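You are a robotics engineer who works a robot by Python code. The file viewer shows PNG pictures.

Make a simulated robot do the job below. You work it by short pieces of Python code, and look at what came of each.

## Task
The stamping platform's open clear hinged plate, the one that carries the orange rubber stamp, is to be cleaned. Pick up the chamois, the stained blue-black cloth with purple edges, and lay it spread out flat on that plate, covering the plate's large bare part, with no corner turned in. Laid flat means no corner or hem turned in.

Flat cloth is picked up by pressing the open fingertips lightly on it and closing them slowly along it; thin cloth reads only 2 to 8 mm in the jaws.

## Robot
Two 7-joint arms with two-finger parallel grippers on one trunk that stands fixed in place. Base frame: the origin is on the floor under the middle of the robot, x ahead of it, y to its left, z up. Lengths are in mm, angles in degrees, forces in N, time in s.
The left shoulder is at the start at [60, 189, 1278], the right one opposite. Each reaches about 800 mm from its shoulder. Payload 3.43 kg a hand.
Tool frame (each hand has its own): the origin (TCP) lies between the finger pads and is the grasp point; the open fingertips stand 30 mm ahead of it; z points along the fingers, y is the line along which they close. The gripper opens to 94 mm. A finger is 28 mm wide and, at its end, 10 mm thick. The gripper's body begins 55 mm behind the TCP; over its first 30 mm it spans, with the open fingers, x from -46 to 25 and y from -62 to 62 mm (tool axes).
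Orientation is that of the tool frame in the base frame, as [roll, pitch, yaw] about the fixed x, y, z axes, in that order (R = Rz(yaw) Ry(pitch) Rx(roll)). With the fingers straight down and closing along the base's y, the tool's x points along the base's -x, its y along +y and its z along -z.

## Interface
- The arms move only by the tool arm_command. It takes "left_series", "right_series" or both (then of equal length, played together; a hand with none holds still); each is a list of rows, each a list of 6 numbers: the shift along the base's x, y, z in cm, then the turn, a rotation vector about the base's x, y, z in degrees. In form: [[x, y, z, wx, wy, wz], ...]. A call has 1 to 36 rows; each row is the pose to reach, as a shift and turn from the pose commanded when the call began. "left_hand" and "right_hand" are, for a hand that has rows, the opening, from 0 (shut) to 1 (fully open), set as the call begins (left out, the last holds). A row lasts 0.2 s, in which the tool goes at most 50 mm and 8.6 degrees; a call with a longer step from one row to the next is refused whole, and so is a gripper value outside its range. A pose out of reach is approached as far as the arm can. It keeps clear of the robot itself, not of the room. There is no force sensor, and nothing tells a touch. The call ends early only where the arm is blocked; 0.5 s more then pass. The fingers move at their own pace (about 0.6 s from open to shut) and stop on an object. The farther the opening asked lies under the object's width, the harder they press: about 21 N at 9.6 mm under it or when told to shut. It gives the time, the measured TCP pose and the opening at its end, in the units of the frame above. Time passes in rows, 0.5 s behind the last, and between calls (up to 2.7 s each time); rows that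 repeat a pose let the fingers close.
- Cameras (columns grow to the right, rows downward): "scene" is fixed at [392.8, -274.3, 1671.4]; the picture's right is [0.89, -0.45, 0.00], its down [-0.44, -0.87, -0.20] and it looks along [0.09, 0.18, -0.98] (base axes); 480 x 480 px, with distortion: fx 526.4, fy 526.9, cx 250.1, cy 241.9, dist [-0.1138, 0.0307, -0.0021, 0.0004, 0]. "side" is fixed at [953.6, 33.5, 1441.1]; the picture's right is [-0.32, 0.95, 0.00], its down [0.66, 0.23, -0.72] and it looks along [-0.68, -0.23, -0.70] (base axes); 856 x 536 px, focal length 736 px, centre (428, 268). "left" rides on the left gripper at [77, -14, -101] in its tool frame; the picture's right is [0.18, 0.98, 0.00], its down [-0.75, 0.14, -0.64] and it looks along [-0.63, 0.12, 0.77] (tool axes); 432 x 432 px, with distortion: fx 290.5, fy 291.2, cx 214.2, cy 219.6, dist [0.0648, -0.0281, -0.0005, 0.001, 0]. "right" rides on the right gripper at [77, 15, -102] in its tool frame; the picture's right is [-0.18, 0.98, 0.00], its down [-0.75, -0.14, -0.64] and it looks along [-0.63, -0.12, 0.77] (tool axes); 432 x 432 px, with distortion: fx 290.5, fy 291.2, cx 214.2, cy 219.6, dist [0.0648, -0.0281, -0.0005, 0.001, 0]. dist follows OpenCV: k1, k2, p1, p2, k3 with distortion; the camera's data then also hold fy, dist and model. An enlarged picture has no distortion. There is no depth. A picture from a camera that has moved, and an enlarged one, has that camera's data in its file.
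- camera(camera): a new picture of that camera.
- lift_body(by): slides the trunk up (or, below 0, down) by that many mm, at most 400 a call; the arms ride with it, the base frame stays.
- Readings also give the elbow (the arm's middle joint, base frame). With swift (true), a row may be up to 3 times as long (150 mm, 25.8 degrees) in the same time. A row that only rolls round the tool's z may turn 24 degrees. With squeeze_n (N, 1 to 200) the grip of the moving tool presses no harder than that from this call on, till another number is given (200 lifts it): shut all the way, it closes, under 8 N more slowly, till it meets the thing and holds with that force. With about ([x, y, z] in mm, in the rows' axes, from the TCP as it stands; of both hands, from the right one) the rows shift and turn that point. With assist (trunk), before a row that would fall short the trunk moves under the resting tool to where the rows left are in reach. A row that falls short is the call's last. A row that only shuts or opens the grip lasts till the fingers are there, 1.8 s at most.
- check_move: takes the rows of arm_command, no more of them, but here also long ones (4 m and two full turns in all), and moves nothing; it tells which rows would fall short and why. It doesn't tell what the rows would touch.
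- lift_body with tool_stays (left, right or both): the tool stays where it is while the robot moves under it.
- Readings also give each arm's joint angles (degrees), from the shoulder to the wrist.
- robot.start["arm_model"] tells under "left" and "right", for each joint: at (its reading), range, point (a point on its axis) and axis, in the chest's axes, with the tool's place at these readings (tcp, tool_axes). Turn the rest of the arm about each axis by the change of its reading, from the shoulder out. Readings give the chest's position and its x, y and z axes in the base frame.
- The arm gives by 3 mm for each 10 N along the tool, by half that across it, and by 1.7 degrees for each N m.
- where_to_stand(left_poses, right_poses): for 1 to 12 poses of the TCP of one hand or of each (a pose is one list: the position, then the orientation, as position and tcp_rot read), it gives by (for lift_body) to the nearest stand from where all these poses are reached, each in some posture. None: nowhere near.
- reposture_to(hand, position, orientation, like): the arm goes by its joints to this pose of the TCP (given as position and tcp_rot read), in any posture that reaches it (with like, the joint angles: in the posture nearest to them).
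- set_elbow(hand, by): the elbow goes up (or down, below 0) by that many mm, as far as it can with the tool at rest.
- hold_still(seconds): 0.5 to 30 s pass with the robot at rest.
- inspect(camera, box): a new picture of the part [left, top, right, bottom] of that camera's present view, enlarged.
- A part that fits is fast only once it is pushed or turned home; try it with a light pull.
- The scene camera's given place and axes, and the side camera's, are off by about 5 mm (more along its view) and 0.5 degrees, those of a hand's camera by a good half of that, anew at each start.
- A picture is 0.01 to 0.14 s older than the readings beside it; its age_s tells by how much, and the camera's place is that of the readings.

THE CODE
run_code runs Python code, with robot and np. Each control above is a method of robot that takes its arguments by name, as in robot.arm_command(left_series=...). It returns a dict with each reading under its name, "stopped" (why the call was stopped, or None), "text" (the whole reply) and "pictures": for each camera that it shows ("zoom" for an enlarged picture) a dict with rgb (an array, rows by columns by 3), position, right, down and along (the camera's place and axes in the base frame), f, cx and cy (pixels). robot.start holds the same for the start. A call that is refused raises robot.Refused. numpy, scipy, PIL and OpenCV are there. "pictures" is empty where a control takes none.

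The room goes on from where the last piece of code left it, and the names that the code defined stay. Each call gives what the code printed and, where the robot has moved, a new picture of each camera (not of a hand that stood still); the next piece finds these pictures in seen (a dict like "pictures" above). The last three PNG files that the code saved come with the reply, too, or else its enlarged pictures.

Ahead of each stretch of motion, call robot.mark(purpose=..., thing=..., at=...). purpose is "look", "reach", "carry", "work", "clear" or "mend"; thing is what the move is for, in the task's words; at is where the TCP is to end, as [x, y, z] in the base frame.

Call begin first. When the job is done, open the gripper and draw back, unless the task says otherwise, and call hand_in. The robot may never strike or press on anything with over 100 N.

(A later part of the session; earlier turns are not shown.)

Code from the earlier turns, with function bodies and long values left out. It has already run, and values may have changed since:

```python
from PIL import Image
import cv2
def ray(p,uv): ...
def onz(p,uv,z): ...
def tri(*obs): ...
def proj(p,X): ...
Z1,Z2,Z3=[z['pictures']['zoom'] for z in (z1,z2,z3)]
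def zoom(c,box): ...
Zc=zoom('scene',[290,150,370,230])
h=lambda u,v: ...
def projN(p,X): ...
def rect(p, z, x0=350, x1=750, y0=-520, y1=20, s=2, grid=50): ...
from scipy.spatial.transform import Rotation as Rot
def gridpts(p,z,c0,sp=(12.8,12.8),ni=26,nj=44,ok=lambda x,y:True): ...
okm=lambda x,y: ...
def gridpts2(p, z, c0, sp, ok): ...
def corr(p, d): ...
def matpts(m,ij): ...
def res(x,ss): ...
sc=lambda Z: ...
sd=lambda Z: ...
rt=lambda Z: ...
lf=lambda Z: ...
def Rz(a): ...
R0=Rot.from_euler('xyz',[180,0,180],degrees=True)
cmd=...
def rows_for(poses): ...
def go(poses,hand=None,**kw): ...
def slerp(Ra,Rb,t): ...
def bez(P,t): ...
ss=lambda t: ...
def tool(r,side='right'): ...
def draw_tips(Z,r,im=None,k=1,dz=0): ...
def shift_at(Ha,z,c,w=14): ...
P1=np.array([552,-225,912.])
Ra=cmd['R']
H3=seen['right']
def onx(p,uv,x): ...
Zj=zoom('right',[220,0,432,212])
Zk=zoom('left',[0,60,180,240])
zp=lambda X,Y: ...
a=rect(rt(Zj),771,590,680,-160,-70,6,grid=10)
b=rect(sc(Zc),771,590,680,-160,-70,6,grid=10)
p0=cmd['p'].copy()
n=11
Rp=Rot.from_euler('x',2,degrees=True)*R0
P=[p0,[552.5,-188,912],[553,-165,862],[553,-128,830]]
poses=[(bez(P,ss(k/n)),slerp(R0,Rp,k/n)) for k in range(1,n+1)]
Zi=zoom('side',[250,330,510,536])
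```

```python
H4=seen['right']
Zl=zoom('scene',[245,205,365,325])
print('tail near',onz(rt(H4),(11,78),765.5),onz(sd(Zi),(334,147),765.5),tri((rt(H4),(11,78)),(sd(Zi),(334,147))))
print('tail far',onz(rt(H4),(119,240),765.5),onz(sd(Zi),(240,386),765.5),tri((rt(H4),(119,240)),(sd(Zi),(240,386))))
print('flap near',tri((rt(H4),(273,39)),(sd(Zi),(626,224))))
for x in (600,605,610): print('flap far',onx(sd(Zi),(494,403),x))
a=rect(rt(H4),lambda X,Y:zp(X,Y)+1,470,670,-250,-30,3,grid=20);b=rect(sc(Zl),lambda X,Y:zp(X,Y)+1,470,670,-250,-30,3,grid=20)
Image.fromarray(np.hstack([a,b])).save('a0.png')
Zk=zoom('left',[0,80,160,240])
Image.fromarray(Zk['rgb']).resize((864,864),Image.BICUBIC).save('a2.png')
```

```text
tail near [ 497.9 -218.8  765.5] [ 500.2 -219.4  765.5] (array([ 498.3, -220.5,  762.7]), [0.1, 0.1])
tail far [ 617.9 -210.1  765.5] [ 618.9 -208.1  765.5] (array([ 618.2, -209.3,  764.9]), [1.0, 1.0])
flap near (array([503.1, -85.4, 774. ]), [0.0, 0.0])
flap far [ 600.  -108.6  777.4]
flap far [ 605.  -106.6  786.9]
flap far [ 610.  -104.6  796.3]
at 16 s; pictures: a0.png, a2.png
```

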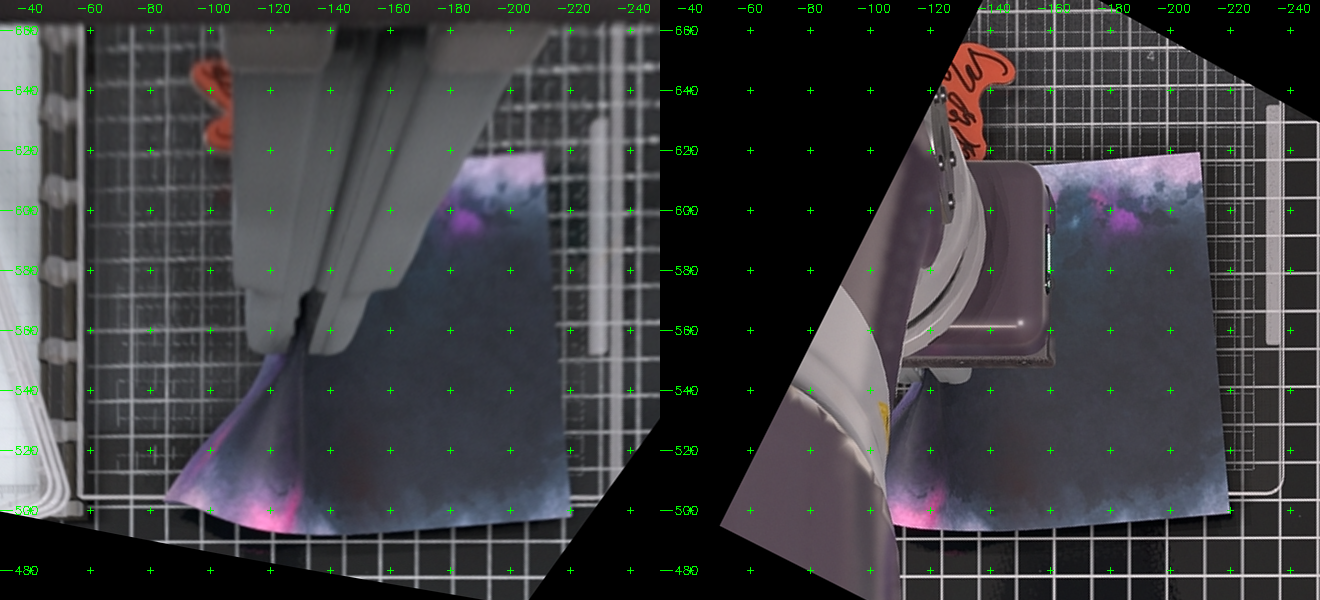

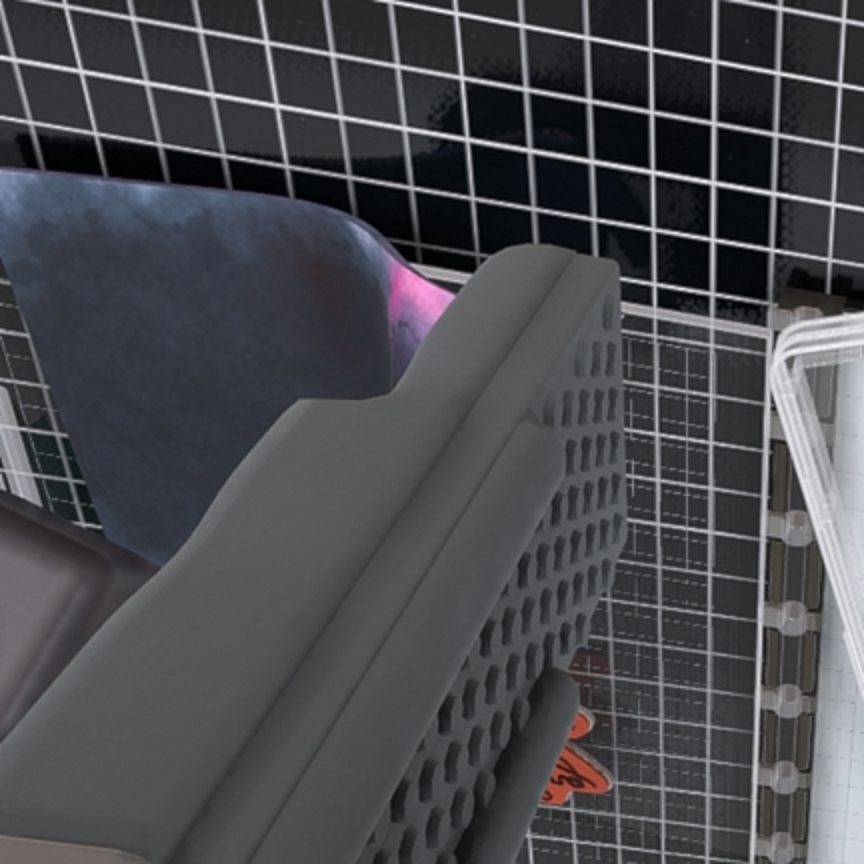

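```python
p0=cmd['p'].copy();Ra=cmd['R']
Rq=Rot.from_euler('x',2,degrees=True)*Rz(-5)*R0
n=7
P=[p0,[552,-128,818],[551.5,-132,802]]
poses=[(bez(P,ss(k/n)),slerp(Ra,Rq,min(1,k/5))) for k in range(1,n+1)]
robot.mark(purpose='carry',thing='chamois',at=[551.5,-132.,802.])
r=go(poses)
Zi=zoom('side',[250,330,510,536])
Image.fromarray((255*(Zi['rgb']/255.)**.7).astype(np.uint8)).save('a1.png')
H5=robot.camera(camera='right')['pictures']['right'];Zl=zoom('scene',[245,205,365,325])
a=rect(rt(H5),lambda X,Y:zp(X,Y)+1,470,670,-250,-30,3,grid=20);b=rect(sc(Zl),lambda X,Y:zp(X,Y)+1,470,670,-250,-30,3,grid=20)
Image.fromarray(np.hstack([a,b])).save('a0.png')
```

```text
cmd [ 551.5 -132.   802. ] meas [550.1, -129.8, 803.9] [178.2, 0.2, 175.0] w 4.3 stopped None t 17.4
at 17 s; pictures: scene, right, side, a1.png, a0.png
```

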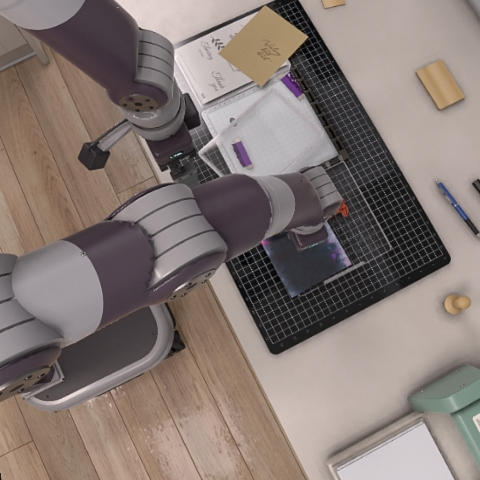

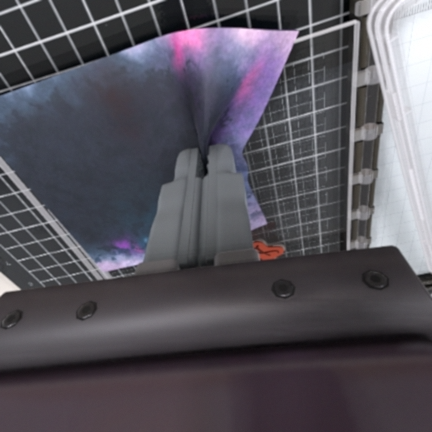

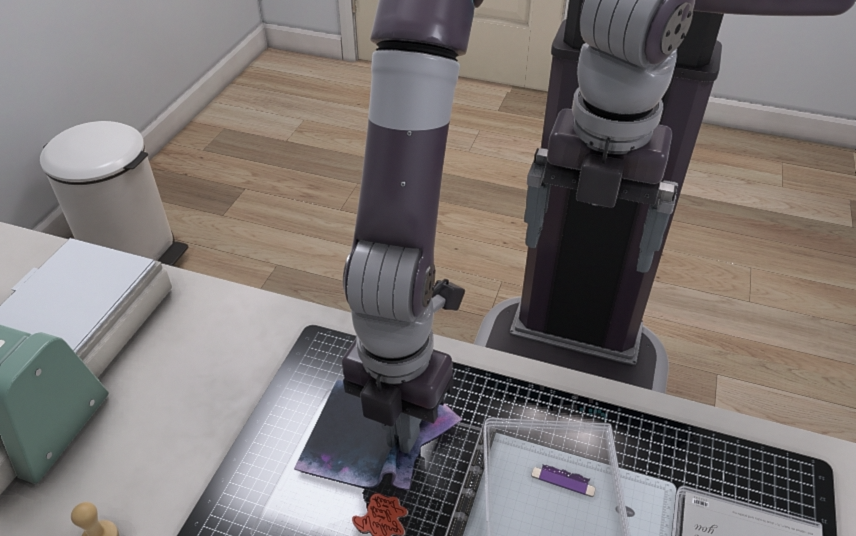

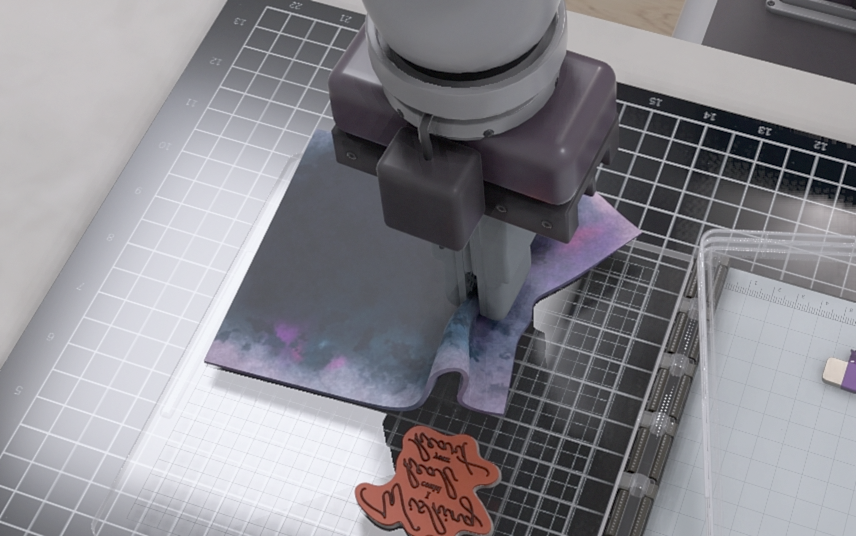

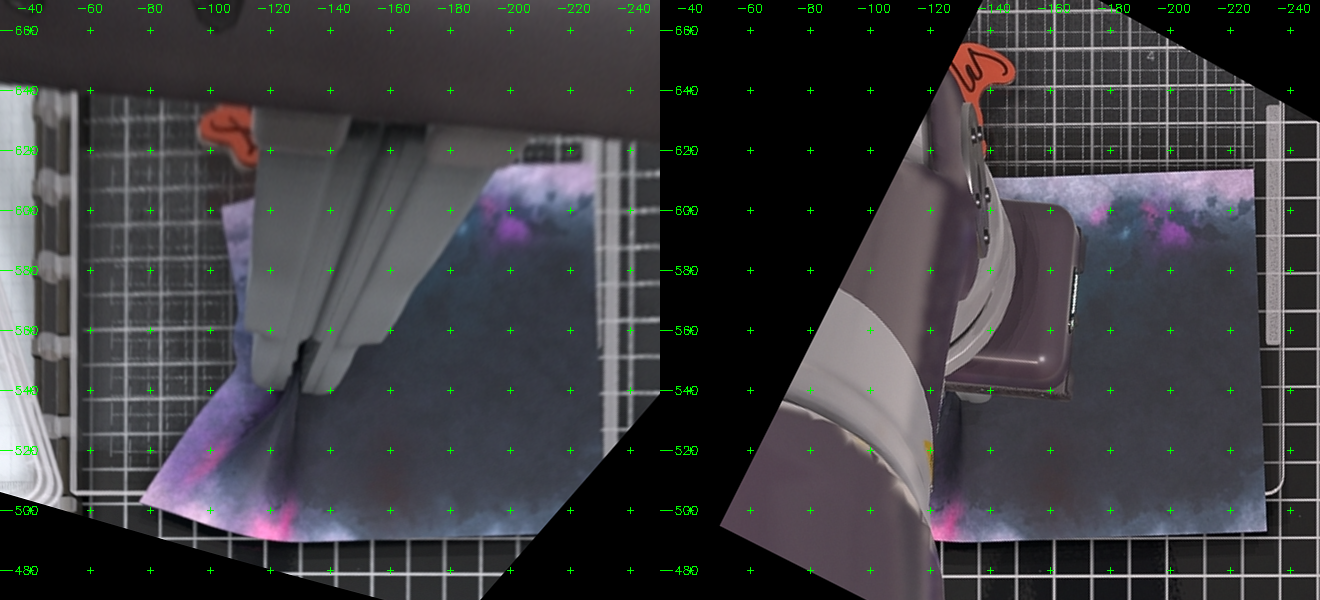

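```python
p0=cmd['p'].copy()
robot.mark(purpose='clear',thing='chamois',at=[552.5,-110.,808.])
poses=[(p0+[.4,9,0],Rq),(p0+[.7,16,1],Rq),(p0+[1,20,3],Rq),(p0+[1,22,6],Rq)]
r=go(poses,hand=0.58)
Zi=zoom('side',[250,330,510,536])
Image.fromarray((255*(Zi['rgb']/255.)**.7).astype(np.uint8)).save('a1.png')
H5=robot.camera(camera='right')['pictures']['right'];Zl=zoom('scene',[245,205,365,325])
a=rect(rt(H5),lambda X,Y:zp(X,Y)+1,470,670,-250,-30,3,grid=20);b=rect(sc(Zl),lambda X,Y:zp(X,Y)+1,470,670,-250,-30,3,grid=20)
Image.fromarray(np.hstack([a,b])).save('a0.png')
```

```text
cmd [ 552.5 -110.   808. ] meas [550.8, -108.5, 808.0] [178.2, -0.1, 174.9] w 54.2 stopped None t 18.5
at 18 s; pictures: scene, right, side, a1.png, a0.png
```

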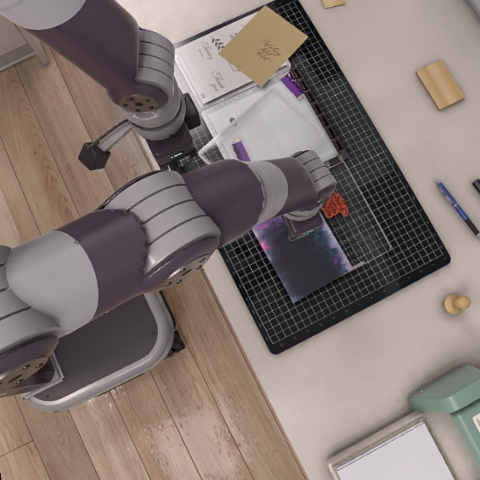

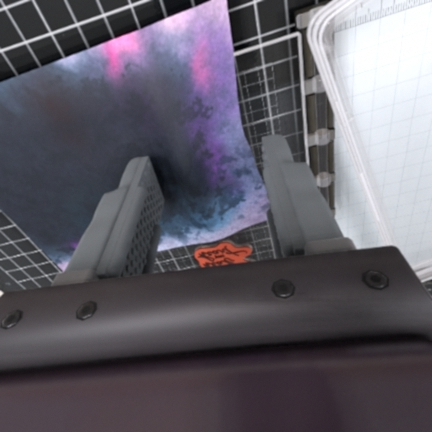

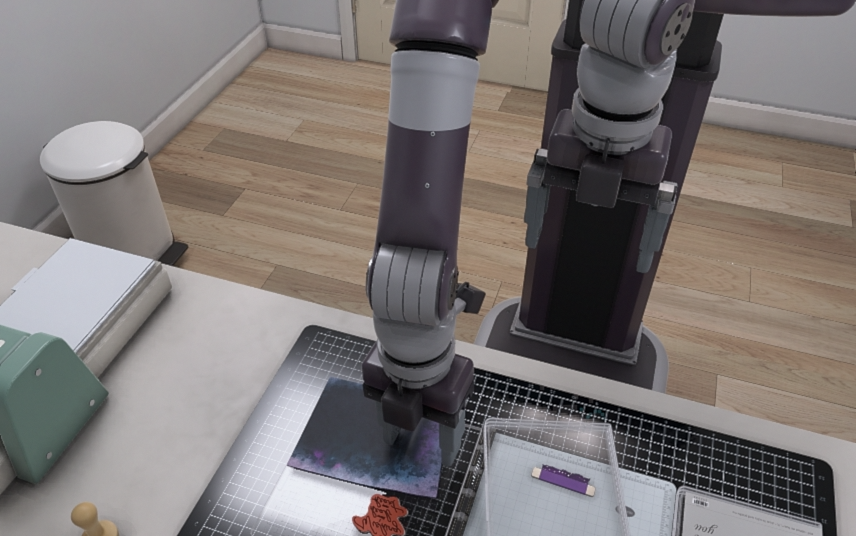

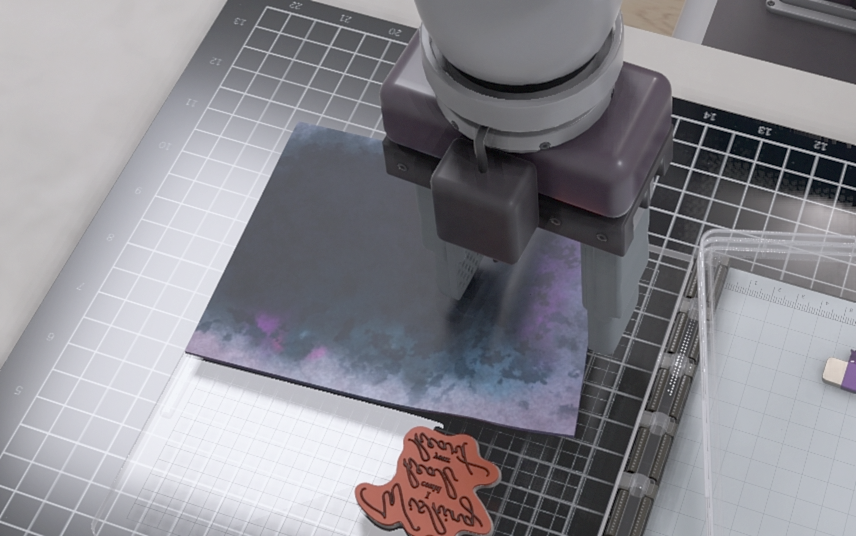

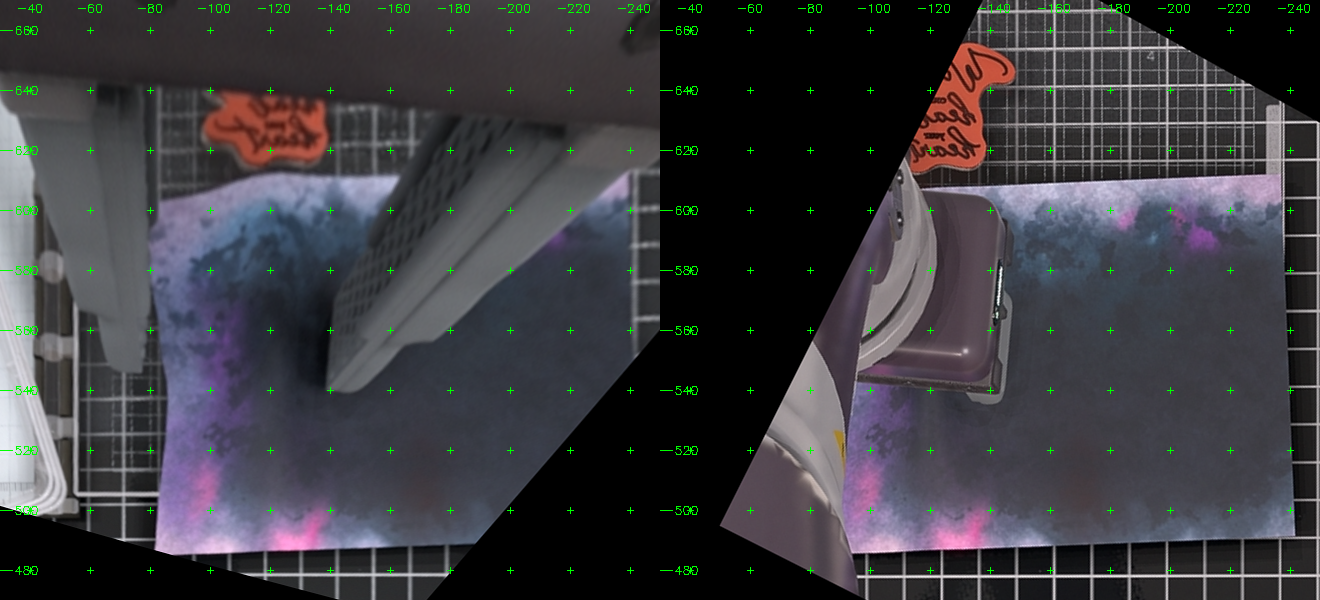

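```python
Zm=zoom('side',[335,420,475,510])
Image.fromarray((255*(Zm['rgb']/255.)**.7).astype(np.uint8)).save('a1.png')
H6=robot.camera(camera='right')['pictures']['right']
Image.fromarray(H6['rgb']).resize((864,864),Image.BICUBIC).save('a0.png')
Zk=zoom('left',[0,80,160,240])
Image.fromarray(Zk['rgb']).resize((864,864),Image.BICUBIC).save('a2.png')
```

```text
at 18 s; pictures: a1.png, a0.png, a2.png
```

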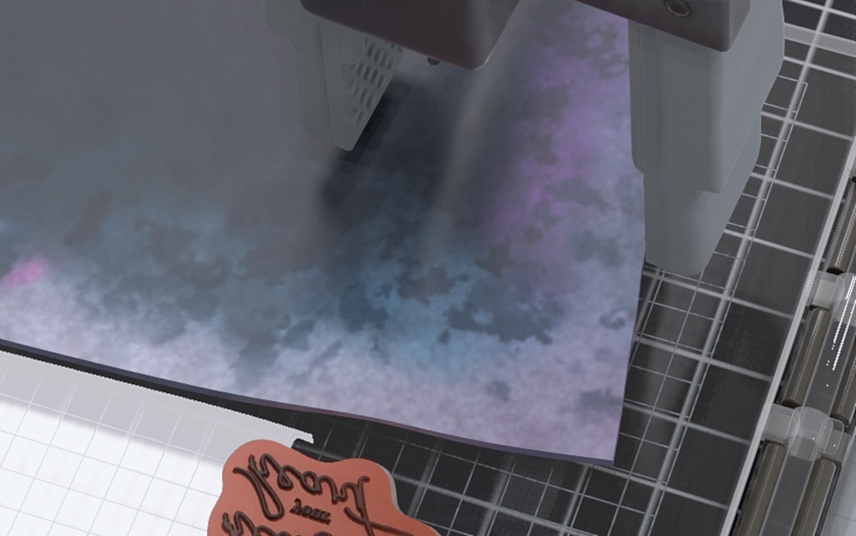

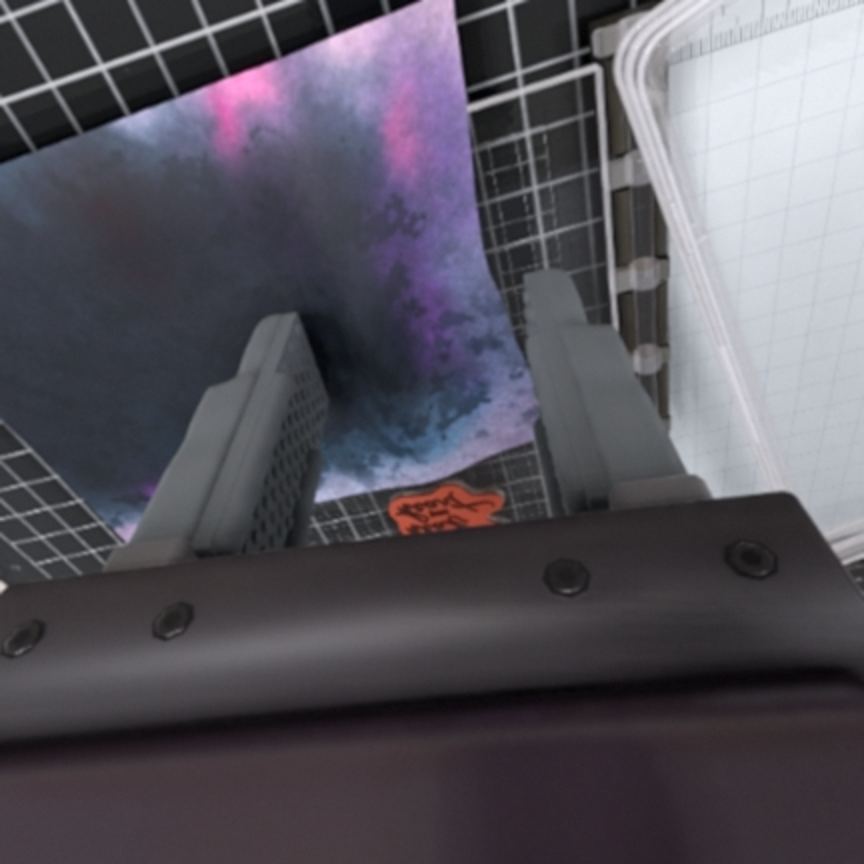

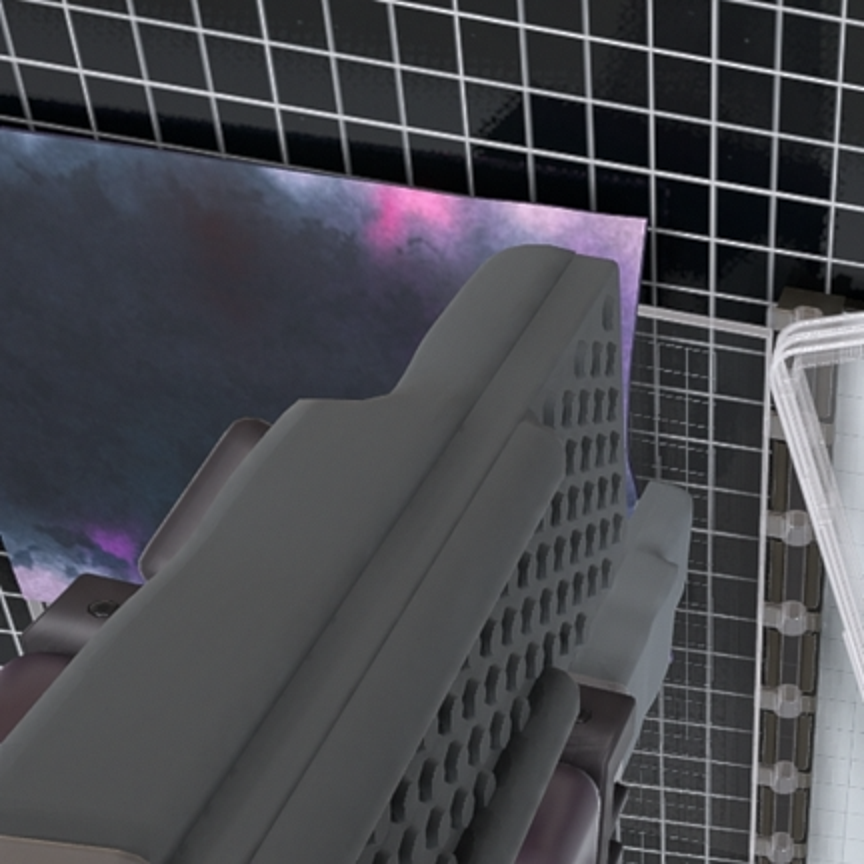

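```python
r=robot.hold_still(seconds=2)
Zm=zoom('side',[335,420,475,510])
Image.fromarray((255*(Zm['rgb']/255.)**.7).astype(np.uint8)).save('a1.png')
H6=robot.camera(camera='right')['pictures']['right'];Zl=zoom('scene',[245,205,365,325])
a=rect(rt(H6),lambda X,Y:zp(X,Y)+1,470,670,-250,-30,3,grid=20);b=rect(sd(zoom('side',[270,360,490,536])),lambda X,Y:zp(X,Y)+1,470,670,-250,-30,3,grid=20)
Image.fromarray(np.hstack([a,b])).save('a0.png')
```

```text
at 20 s; pictures: scene, side, a1.png, a0.png
```

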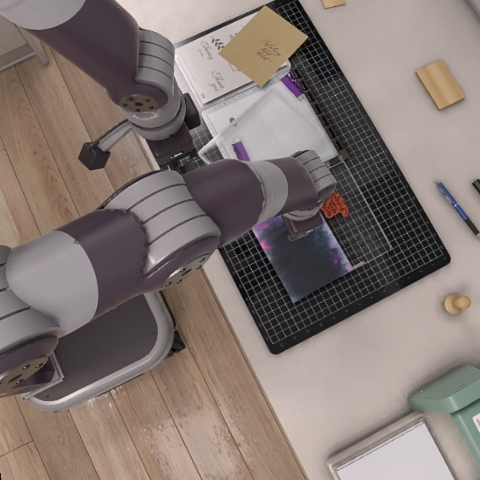

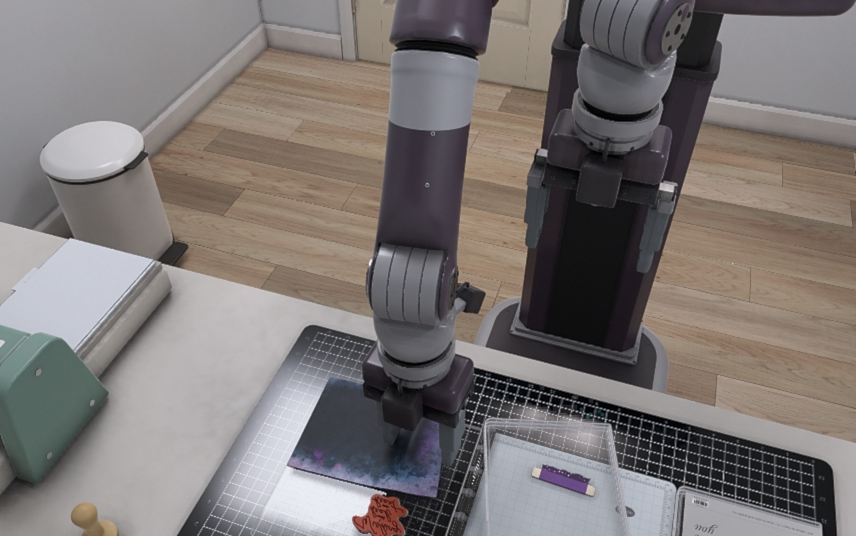

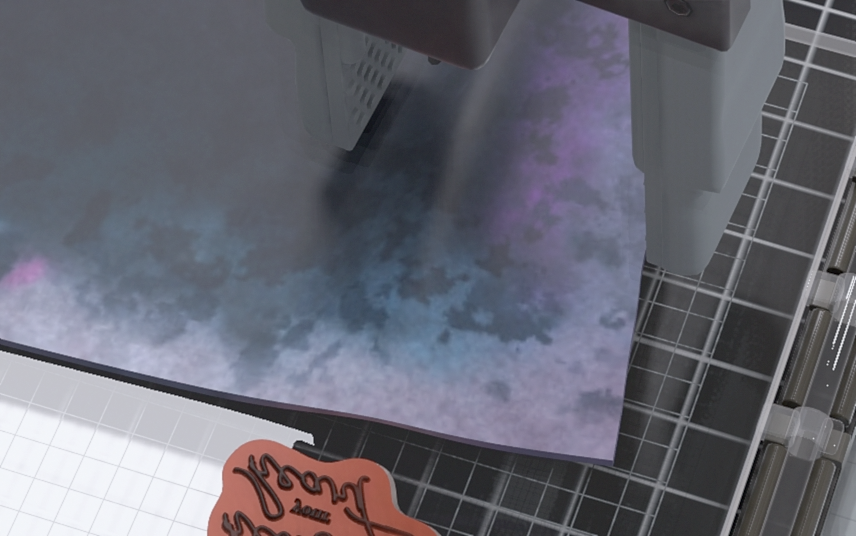

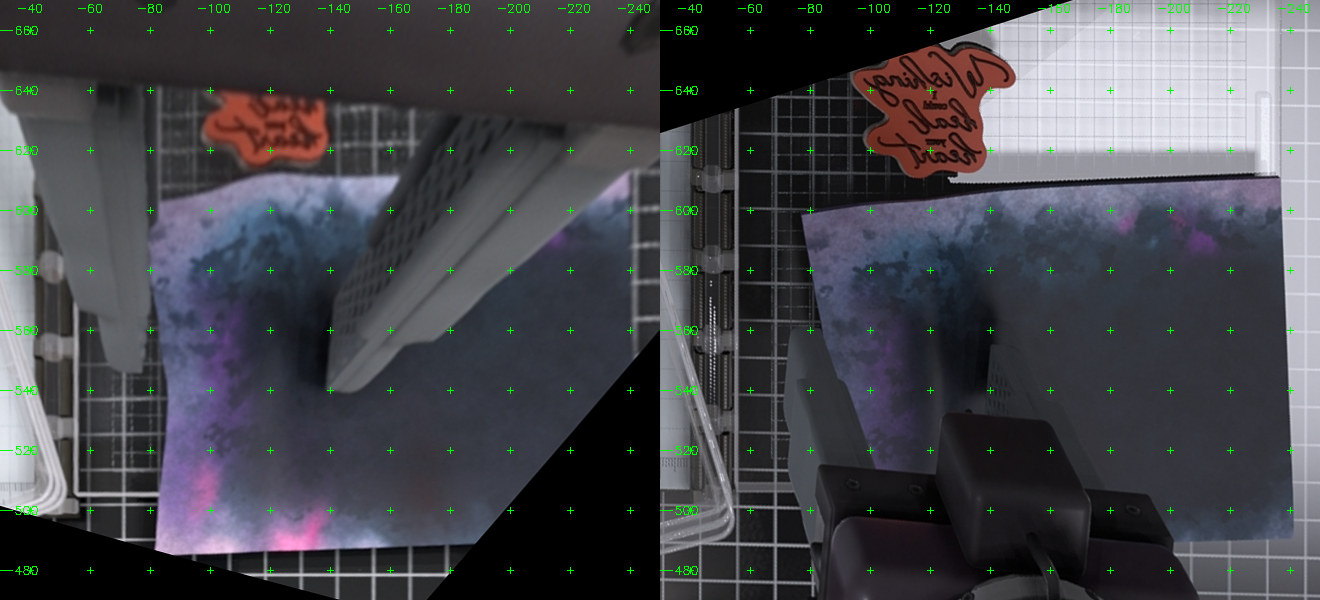

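```python
Ct=np.array([0,34,30.])
Ra=cmd['R'];c0=cmd['p']+Ra.apply(Ct);print(c0)
Rt=Rot.from_euler('x',-7,degrees=True)*Rz(-3)*R0
c1=np.array([552,-97.0,767.7])
n=7
poses=[]
for k in range(1,n+1):
    R=slerp(Ra,Rt,min(1,k/4))
    c=bez([c0,[552,-97,785],[552,-97,777],c1],ss(k/n))
    poses.append((c-R.apply(Ct),R));print(c,poses[-1][0])
robot.mark(purpose='work',thing='chamois',at=[float(v) for v in poses[-1][0]+[4,17,.6]])
r=go(poses)
p,R=tool(r);print('contact pt',p+R.apply(Ct))
Zm=zoom('side',[335,420,475,510])
Image.fromarray((255*(Zm['rgb']/255.)**.7).astype(np.uint8)).save('a1.png')
H6=robot.camera(camera='right')['pictures']['right']
Image.fromarray(H6['rgb']).resize((864,864),Image.BICUBIC).save('a0.png')
```

```text
[555.5 -75.1 779.2]
[554.5 -81.  780.5] [ 551.9 -114.8  810.7]
[553.5 -87.5 781.2] [ 551.2 -120.   812.6]
[552.7 -92.5 780.2] [ 550.6 -123.9  812.9]
[552.2 -95.5 777.6] [ 550.5 -125.5  811.6]
[552.  -96.7 774. ] [ 550.3 -126.7  808. ]
[552.  -97.  770.4] [ 550.2 -127.   804.3]
[552.  -97.  767.7] [ 550.2 -127.   801.6]
cmd [ 550.2 -127.   801.6] meas [549.1, -124.9, 803.8] [-172.8, 0.5, 177.0] w 54.3 stopped None t 22.2
contact pt [551.  -95.  769.8]
at 22 s; pictures: scene, right, side, a1.png, a0.png
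```

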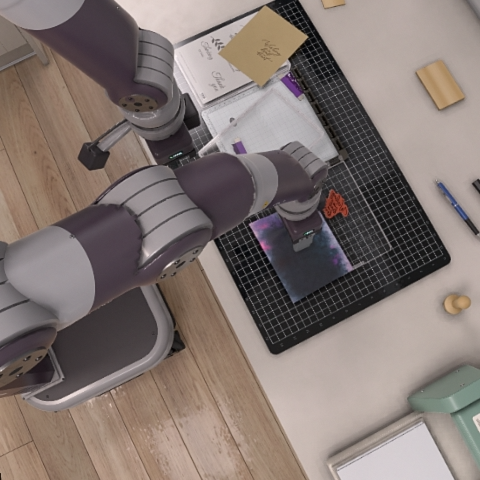

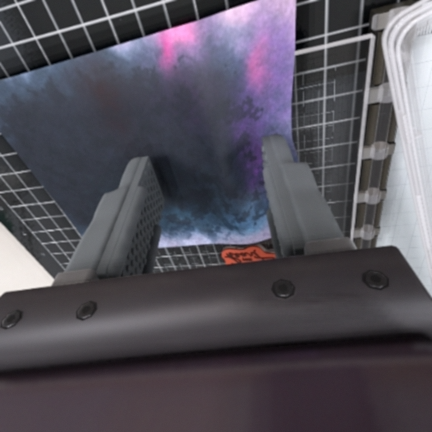

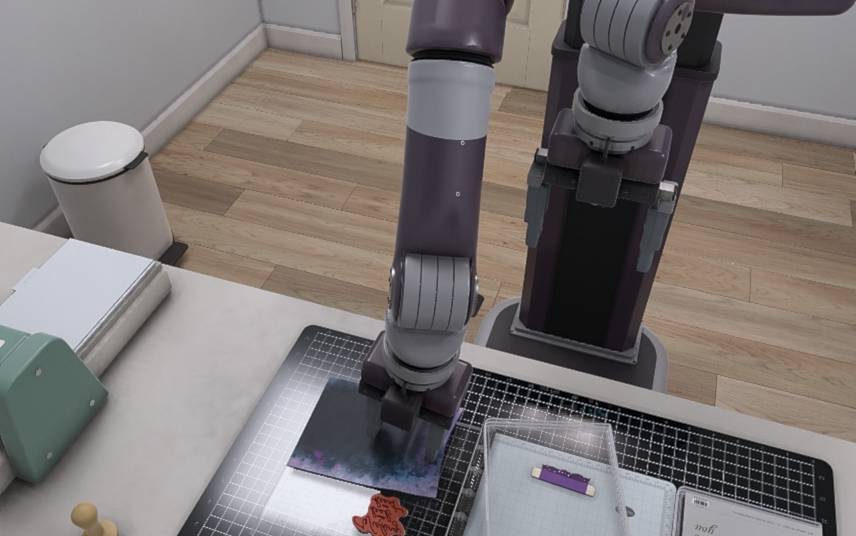

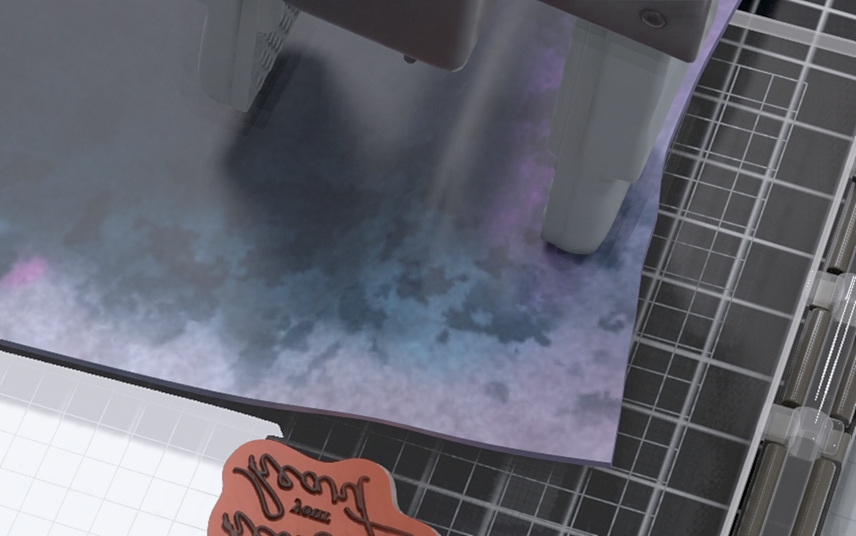

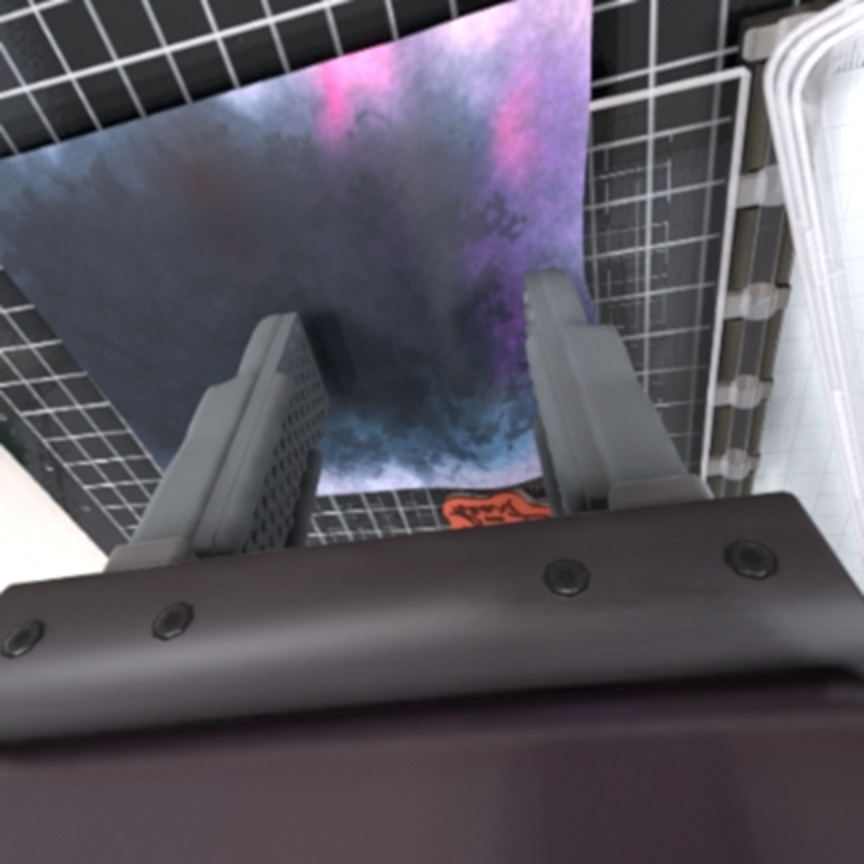

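```python
n=6
Rt2=Rot.from_euler('x',-7,degrees=True)*Rz(-5)*R0
poses=[]
for k in range(1,n+1):
    t=ss(k/n);R=slerp(Rt,Rt2,t)
    c=c1+np.array([4,17,.8])*t
    poses.append((c-R.apply(Ct),R))
r=go(poses)
p,R=tool(r);print('contact pt',p+R.apply(Ct))
Zm=zoom('side',[335,420,475,510])
Image.fromarray((255*(Zm['rgb']/255.)**.7).astype(np.uint8)).save('a1.png')
H6=robot.camera(camera='right')['pictures']['right'];Zl=zoom('scene',[245,205,365,325])
a=rect(rt(H6),lambda X,Y:zp(X,Y)+2,470,670,-250,-30,3,grid=20);b=rect(sd(zoom('side',[270,360,490,536])),lambda X,Y:zp(X,Y)+2,470,670,-250,-30,3,grid=20)
Image.fromarray(np.hstack([a,b])).save('a0.png')
```

```text
cmd [ 553.  -110.   802.4] meas [551.7, -108.4, 803.0] [-173.2, 0.8, 175.2] w 54.0 stopped None t 23.5
contact pt [554.7 -78.3 769.2]
at 24 s; pictures: scene, right, side, a1.png, a0.png
```

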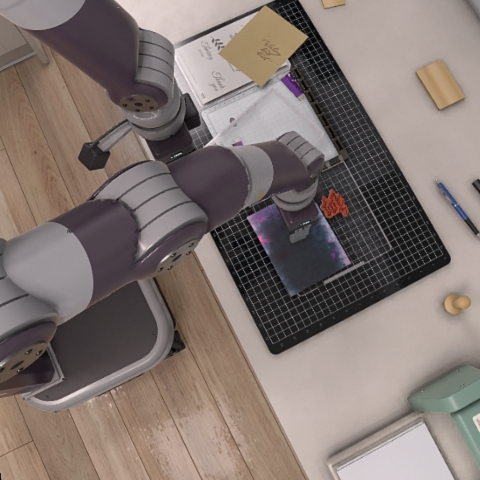

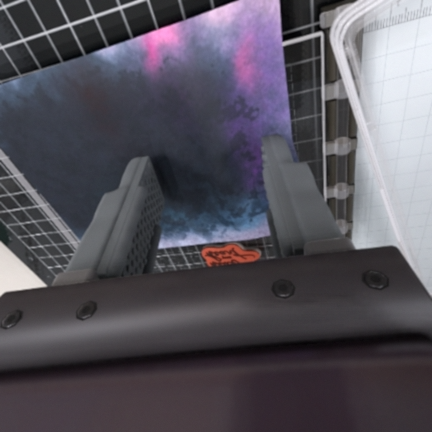

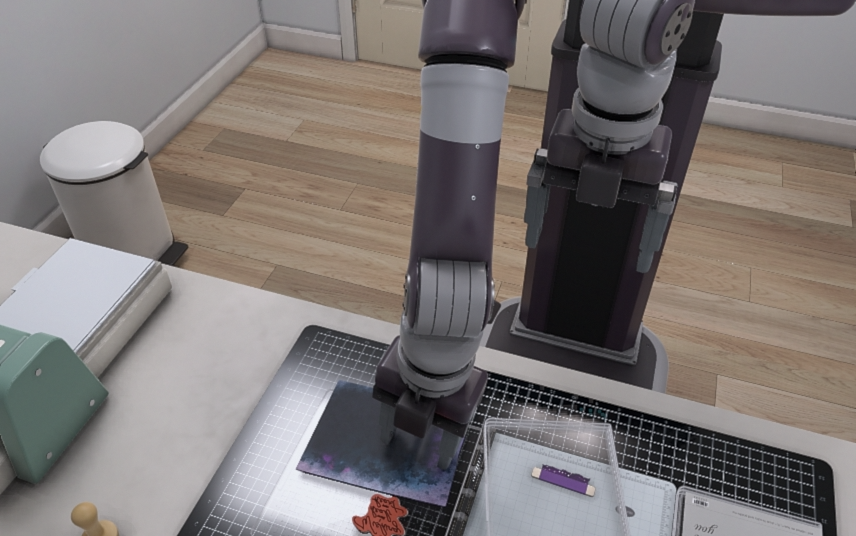

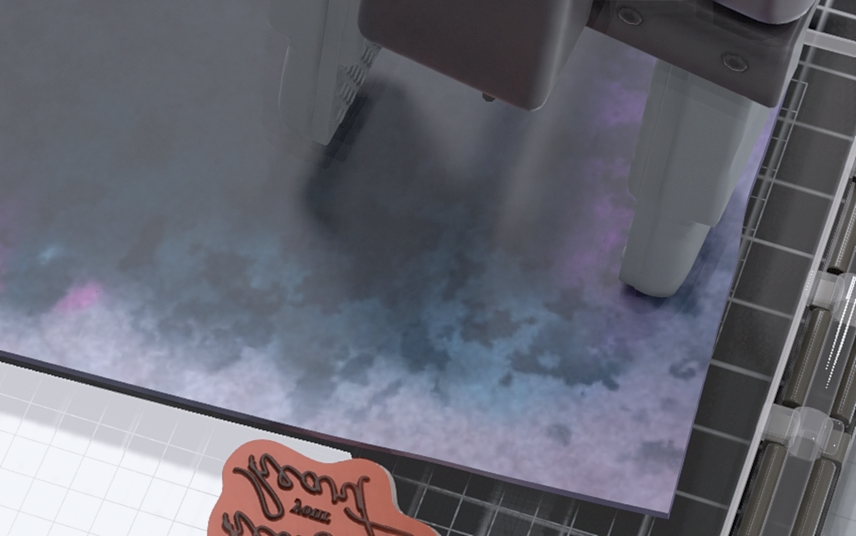

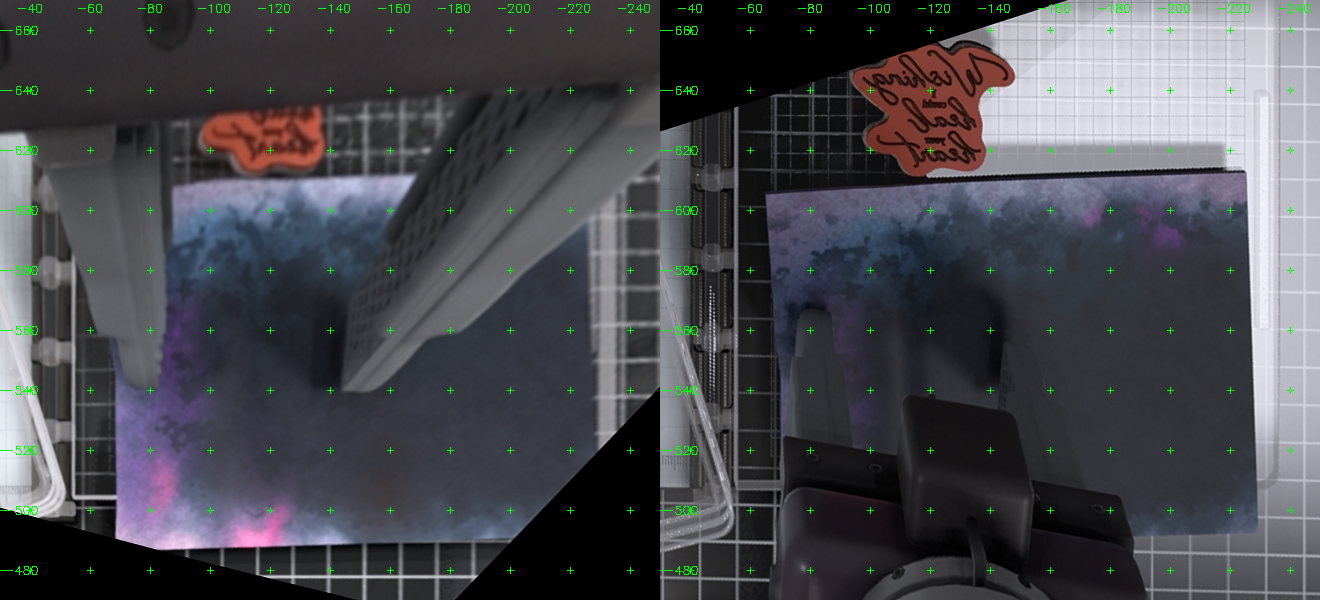

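```python
Zn=zoom('right',[140,100,320,280]);Zo=zoom('right',[110,0,310,200])
def hp(a):
    a=a.astype(np.float32);return a-cv2.GaussianBlur(a,(0,0),10)
def sweep(A,B,c,w=7,zs=np.arange(-4,16,.5)):
    best=(-1,0,0)
    for dz in zs:
        f=lambda X,Y:zp(X,Y)+dz
        a=cv2.GaussianBlur(rect(A,f,c[0]-w,c[0]+w,c[1]-w,c[1]+w,3,0),(0,0),1.2).astype(np.float32)
        b=cv2.GaussianBlur(rect(B,f,c[0]-w,c[0]+w,c[1]-w-3,c[1]+w+3,3,0),(0,0),1.2).astype(np.float32)
        m=cv2.matchTemplate(b,a,cv2.TM_CCOEFF_NORMED)
        if m.max()>best[0]: best=(round(float(m.max()),2),float(dz),round((int(m.argmax())-9)/3,1))
    return best
for x in (598,585,572):
    print(x,[(y,sweep(rt(Zn),sd(Zm),(x,y))) for y in (-96,-104,-112,-120,-130,-145)])
Image.fromarray(Zn['rgb']).resize((864,864),Image.BICUBIC).save('a0.png')
Image.fromarray(Zo['rgb']).resize((864,864),Image.BICUBIC).save('a1.png')
```

```text
598 [(-96, (0.95, 4.0, 1.7)), (-104, (0.99, 4.5, 1.3)), (-112, (0.97, 4.0, 1.0)), (-120, (0.98, 3.0, 1.3)), (-130, (0.99, 2.5, 1.0)), (-145, (1.0, 2.5, 1.0))]
585 [(-96, (0.86, 3.5, 1.7)), (-104, (0.96, 5.5, 1.3)), (-112, (0.85, 5.0, 1.3)), (-120, (0.95, 3.5, 1.0)), (-130, (0.95, 2.5, 1.0)), (-145, (0.93, 2.5, 1.0))]
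572 [(-96, (0.89, 3.5, 2.0)), (-104, (0.89, 5.5, 0.3)), (-112, (0.58, 5.5, 1.7)), (-120, (0.88, 3.5, 1.0)), (-130, (0.96, 2.0, 0.7)), (-145, (0.89, 1.5, 0.0))]
at 24 s; pictures: a0.png, a1.png
```

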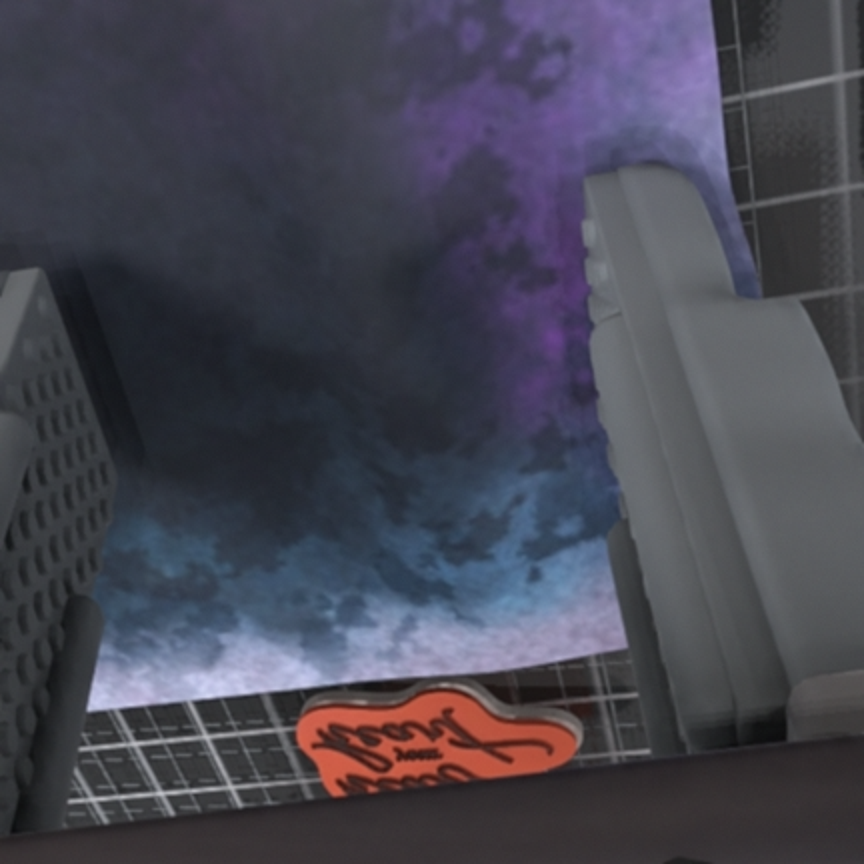

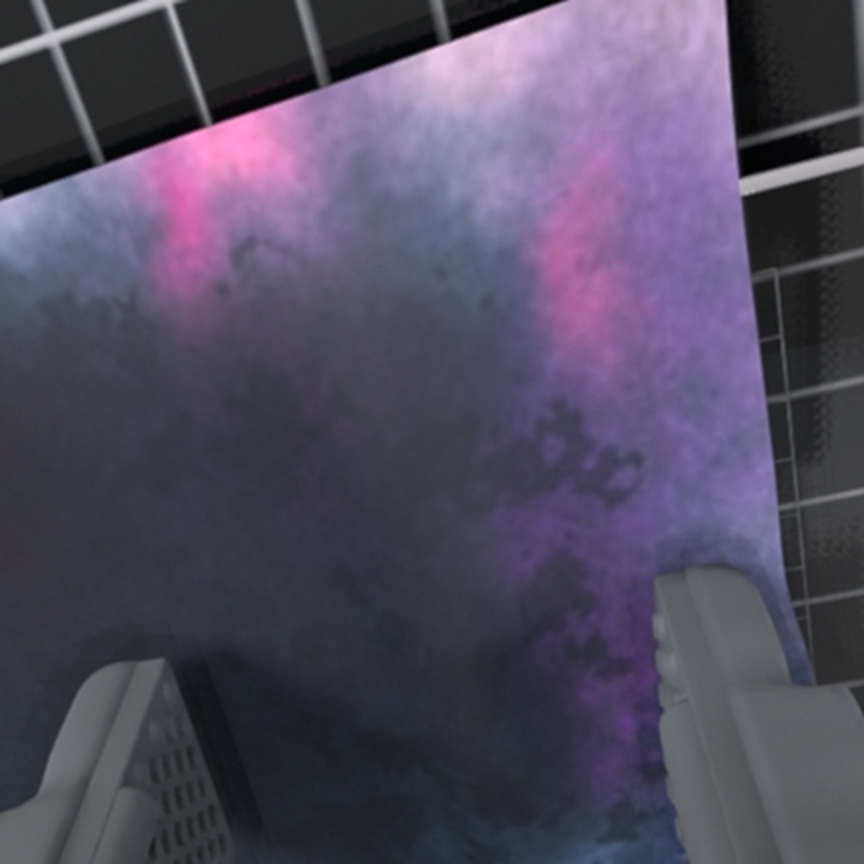

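```python
p0=cmd['p'].copy();Ra=cmd['R']
robot.mark(purpose='clear',thing='chamois',at=[430.,-335.,990.])
poses=[(p0+[0,0,4],Ra),(p0+[0,0,13],slerp(Ra,R0,.2)),(p0+[-1,-2,26],slerp(Ra,R0,.6)),(p0+[-3,-6,38],R0)]
r=go(poses)
Zm=zoom('side',[335,420,475,510]);Zn=zoom('right',[120,60,320,260])
for x in (598,585,572,530,512):
    print(x,[(y,sweep(rt(Zn),sd(Zm),(x,y))) for y in (-78,-86,-96,-104,-112,-120,-130,-145)])
Image.fromarray((255*(Zm['rgb']/255.)**.7).astype(np.uint8)).save('a1.png')
Image.fromarray(Zn['rgb']).resize((864,864),Image.BICUBIC).save('a0.png')
```

```text
cmd [ 550.  -116.   840.4] meas [549.3, -113.5, 840.8] [-179.9, 0.1, 179.9] w 54.3 stopped None t 24.9
598 [(-78, (0.1, 0.0, -2.3)), (-86, (0.28, 3.0, 0.7)), (-96, (0.92, 5.0, 0.7)), (-104, (0.99, 6.0, 0.3)), (-112, (0.94, 5.5, 0.3)), (-120, (0.94, 4.0, 0.3)), (-130, (0.99, 2.5, 0.3)), (-145, (1.0, 2.5, 0.3))]
585 [(-78, (0.31, -4.0, -2.0)), (-86, (0.73, 3.0, 0.3)), (-96, (0.84, 4.0, 1.0)), (-104, (0.91, 6.5, 0.3)), (-112, (0.86, 6.5, 0.7)), (-120, (0.89, 4.0, 0.3)), (-130, (0.93, 2.5, 0.3)), (-145, (0.98, 2.5, 0.3))]
572 [(-78, (0.29, 0.5, -2.0)), (-86, (0.69, 2.5, 0.7)), (-96, (0.85, 3.5, 0.3)), (-104, (0.77, 6.0, 0.3)), (-112, (0.65, 7.0, 0.3)), (-120, (0.87, 2.5, 0.7)), (-130, (0.93, 2.0, 0.3)), (-145, (0.95, 2.5, 0.3))]
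530 [(-78, (0.95, 2.5, 0.0)), (-86, (0.87, -1.0, 3.0)), (-96, (0.58, -4.0, -3.0)), (-104, (0.63, 1.5, -1.3)), (-112, (0.68, 6.0, 1.0)), (-120, (0.58, 5.0, -1.0)), (-130, (0.85, 2.5, 0.3)), (-145, (0.45, 8.5, -3.0))]
512 [(-78, (0.74, 13.0, -3.0)), (-86, (0.71, 9.5, -3.0)), (-96, (0.74, 2.0, 3.0)), (-104, (0.7, -2.5, 3.0)), (-112, (0.56, -4.0, -1.3)), (-120, (0.0, 8.5, 2.3)), (-130, (0.0, 4.0, 3.0)), (-145, (0.0, -2.5, 2.7))]
at 25 s; pictures: scene, right, side, a1.png, a0.png
```

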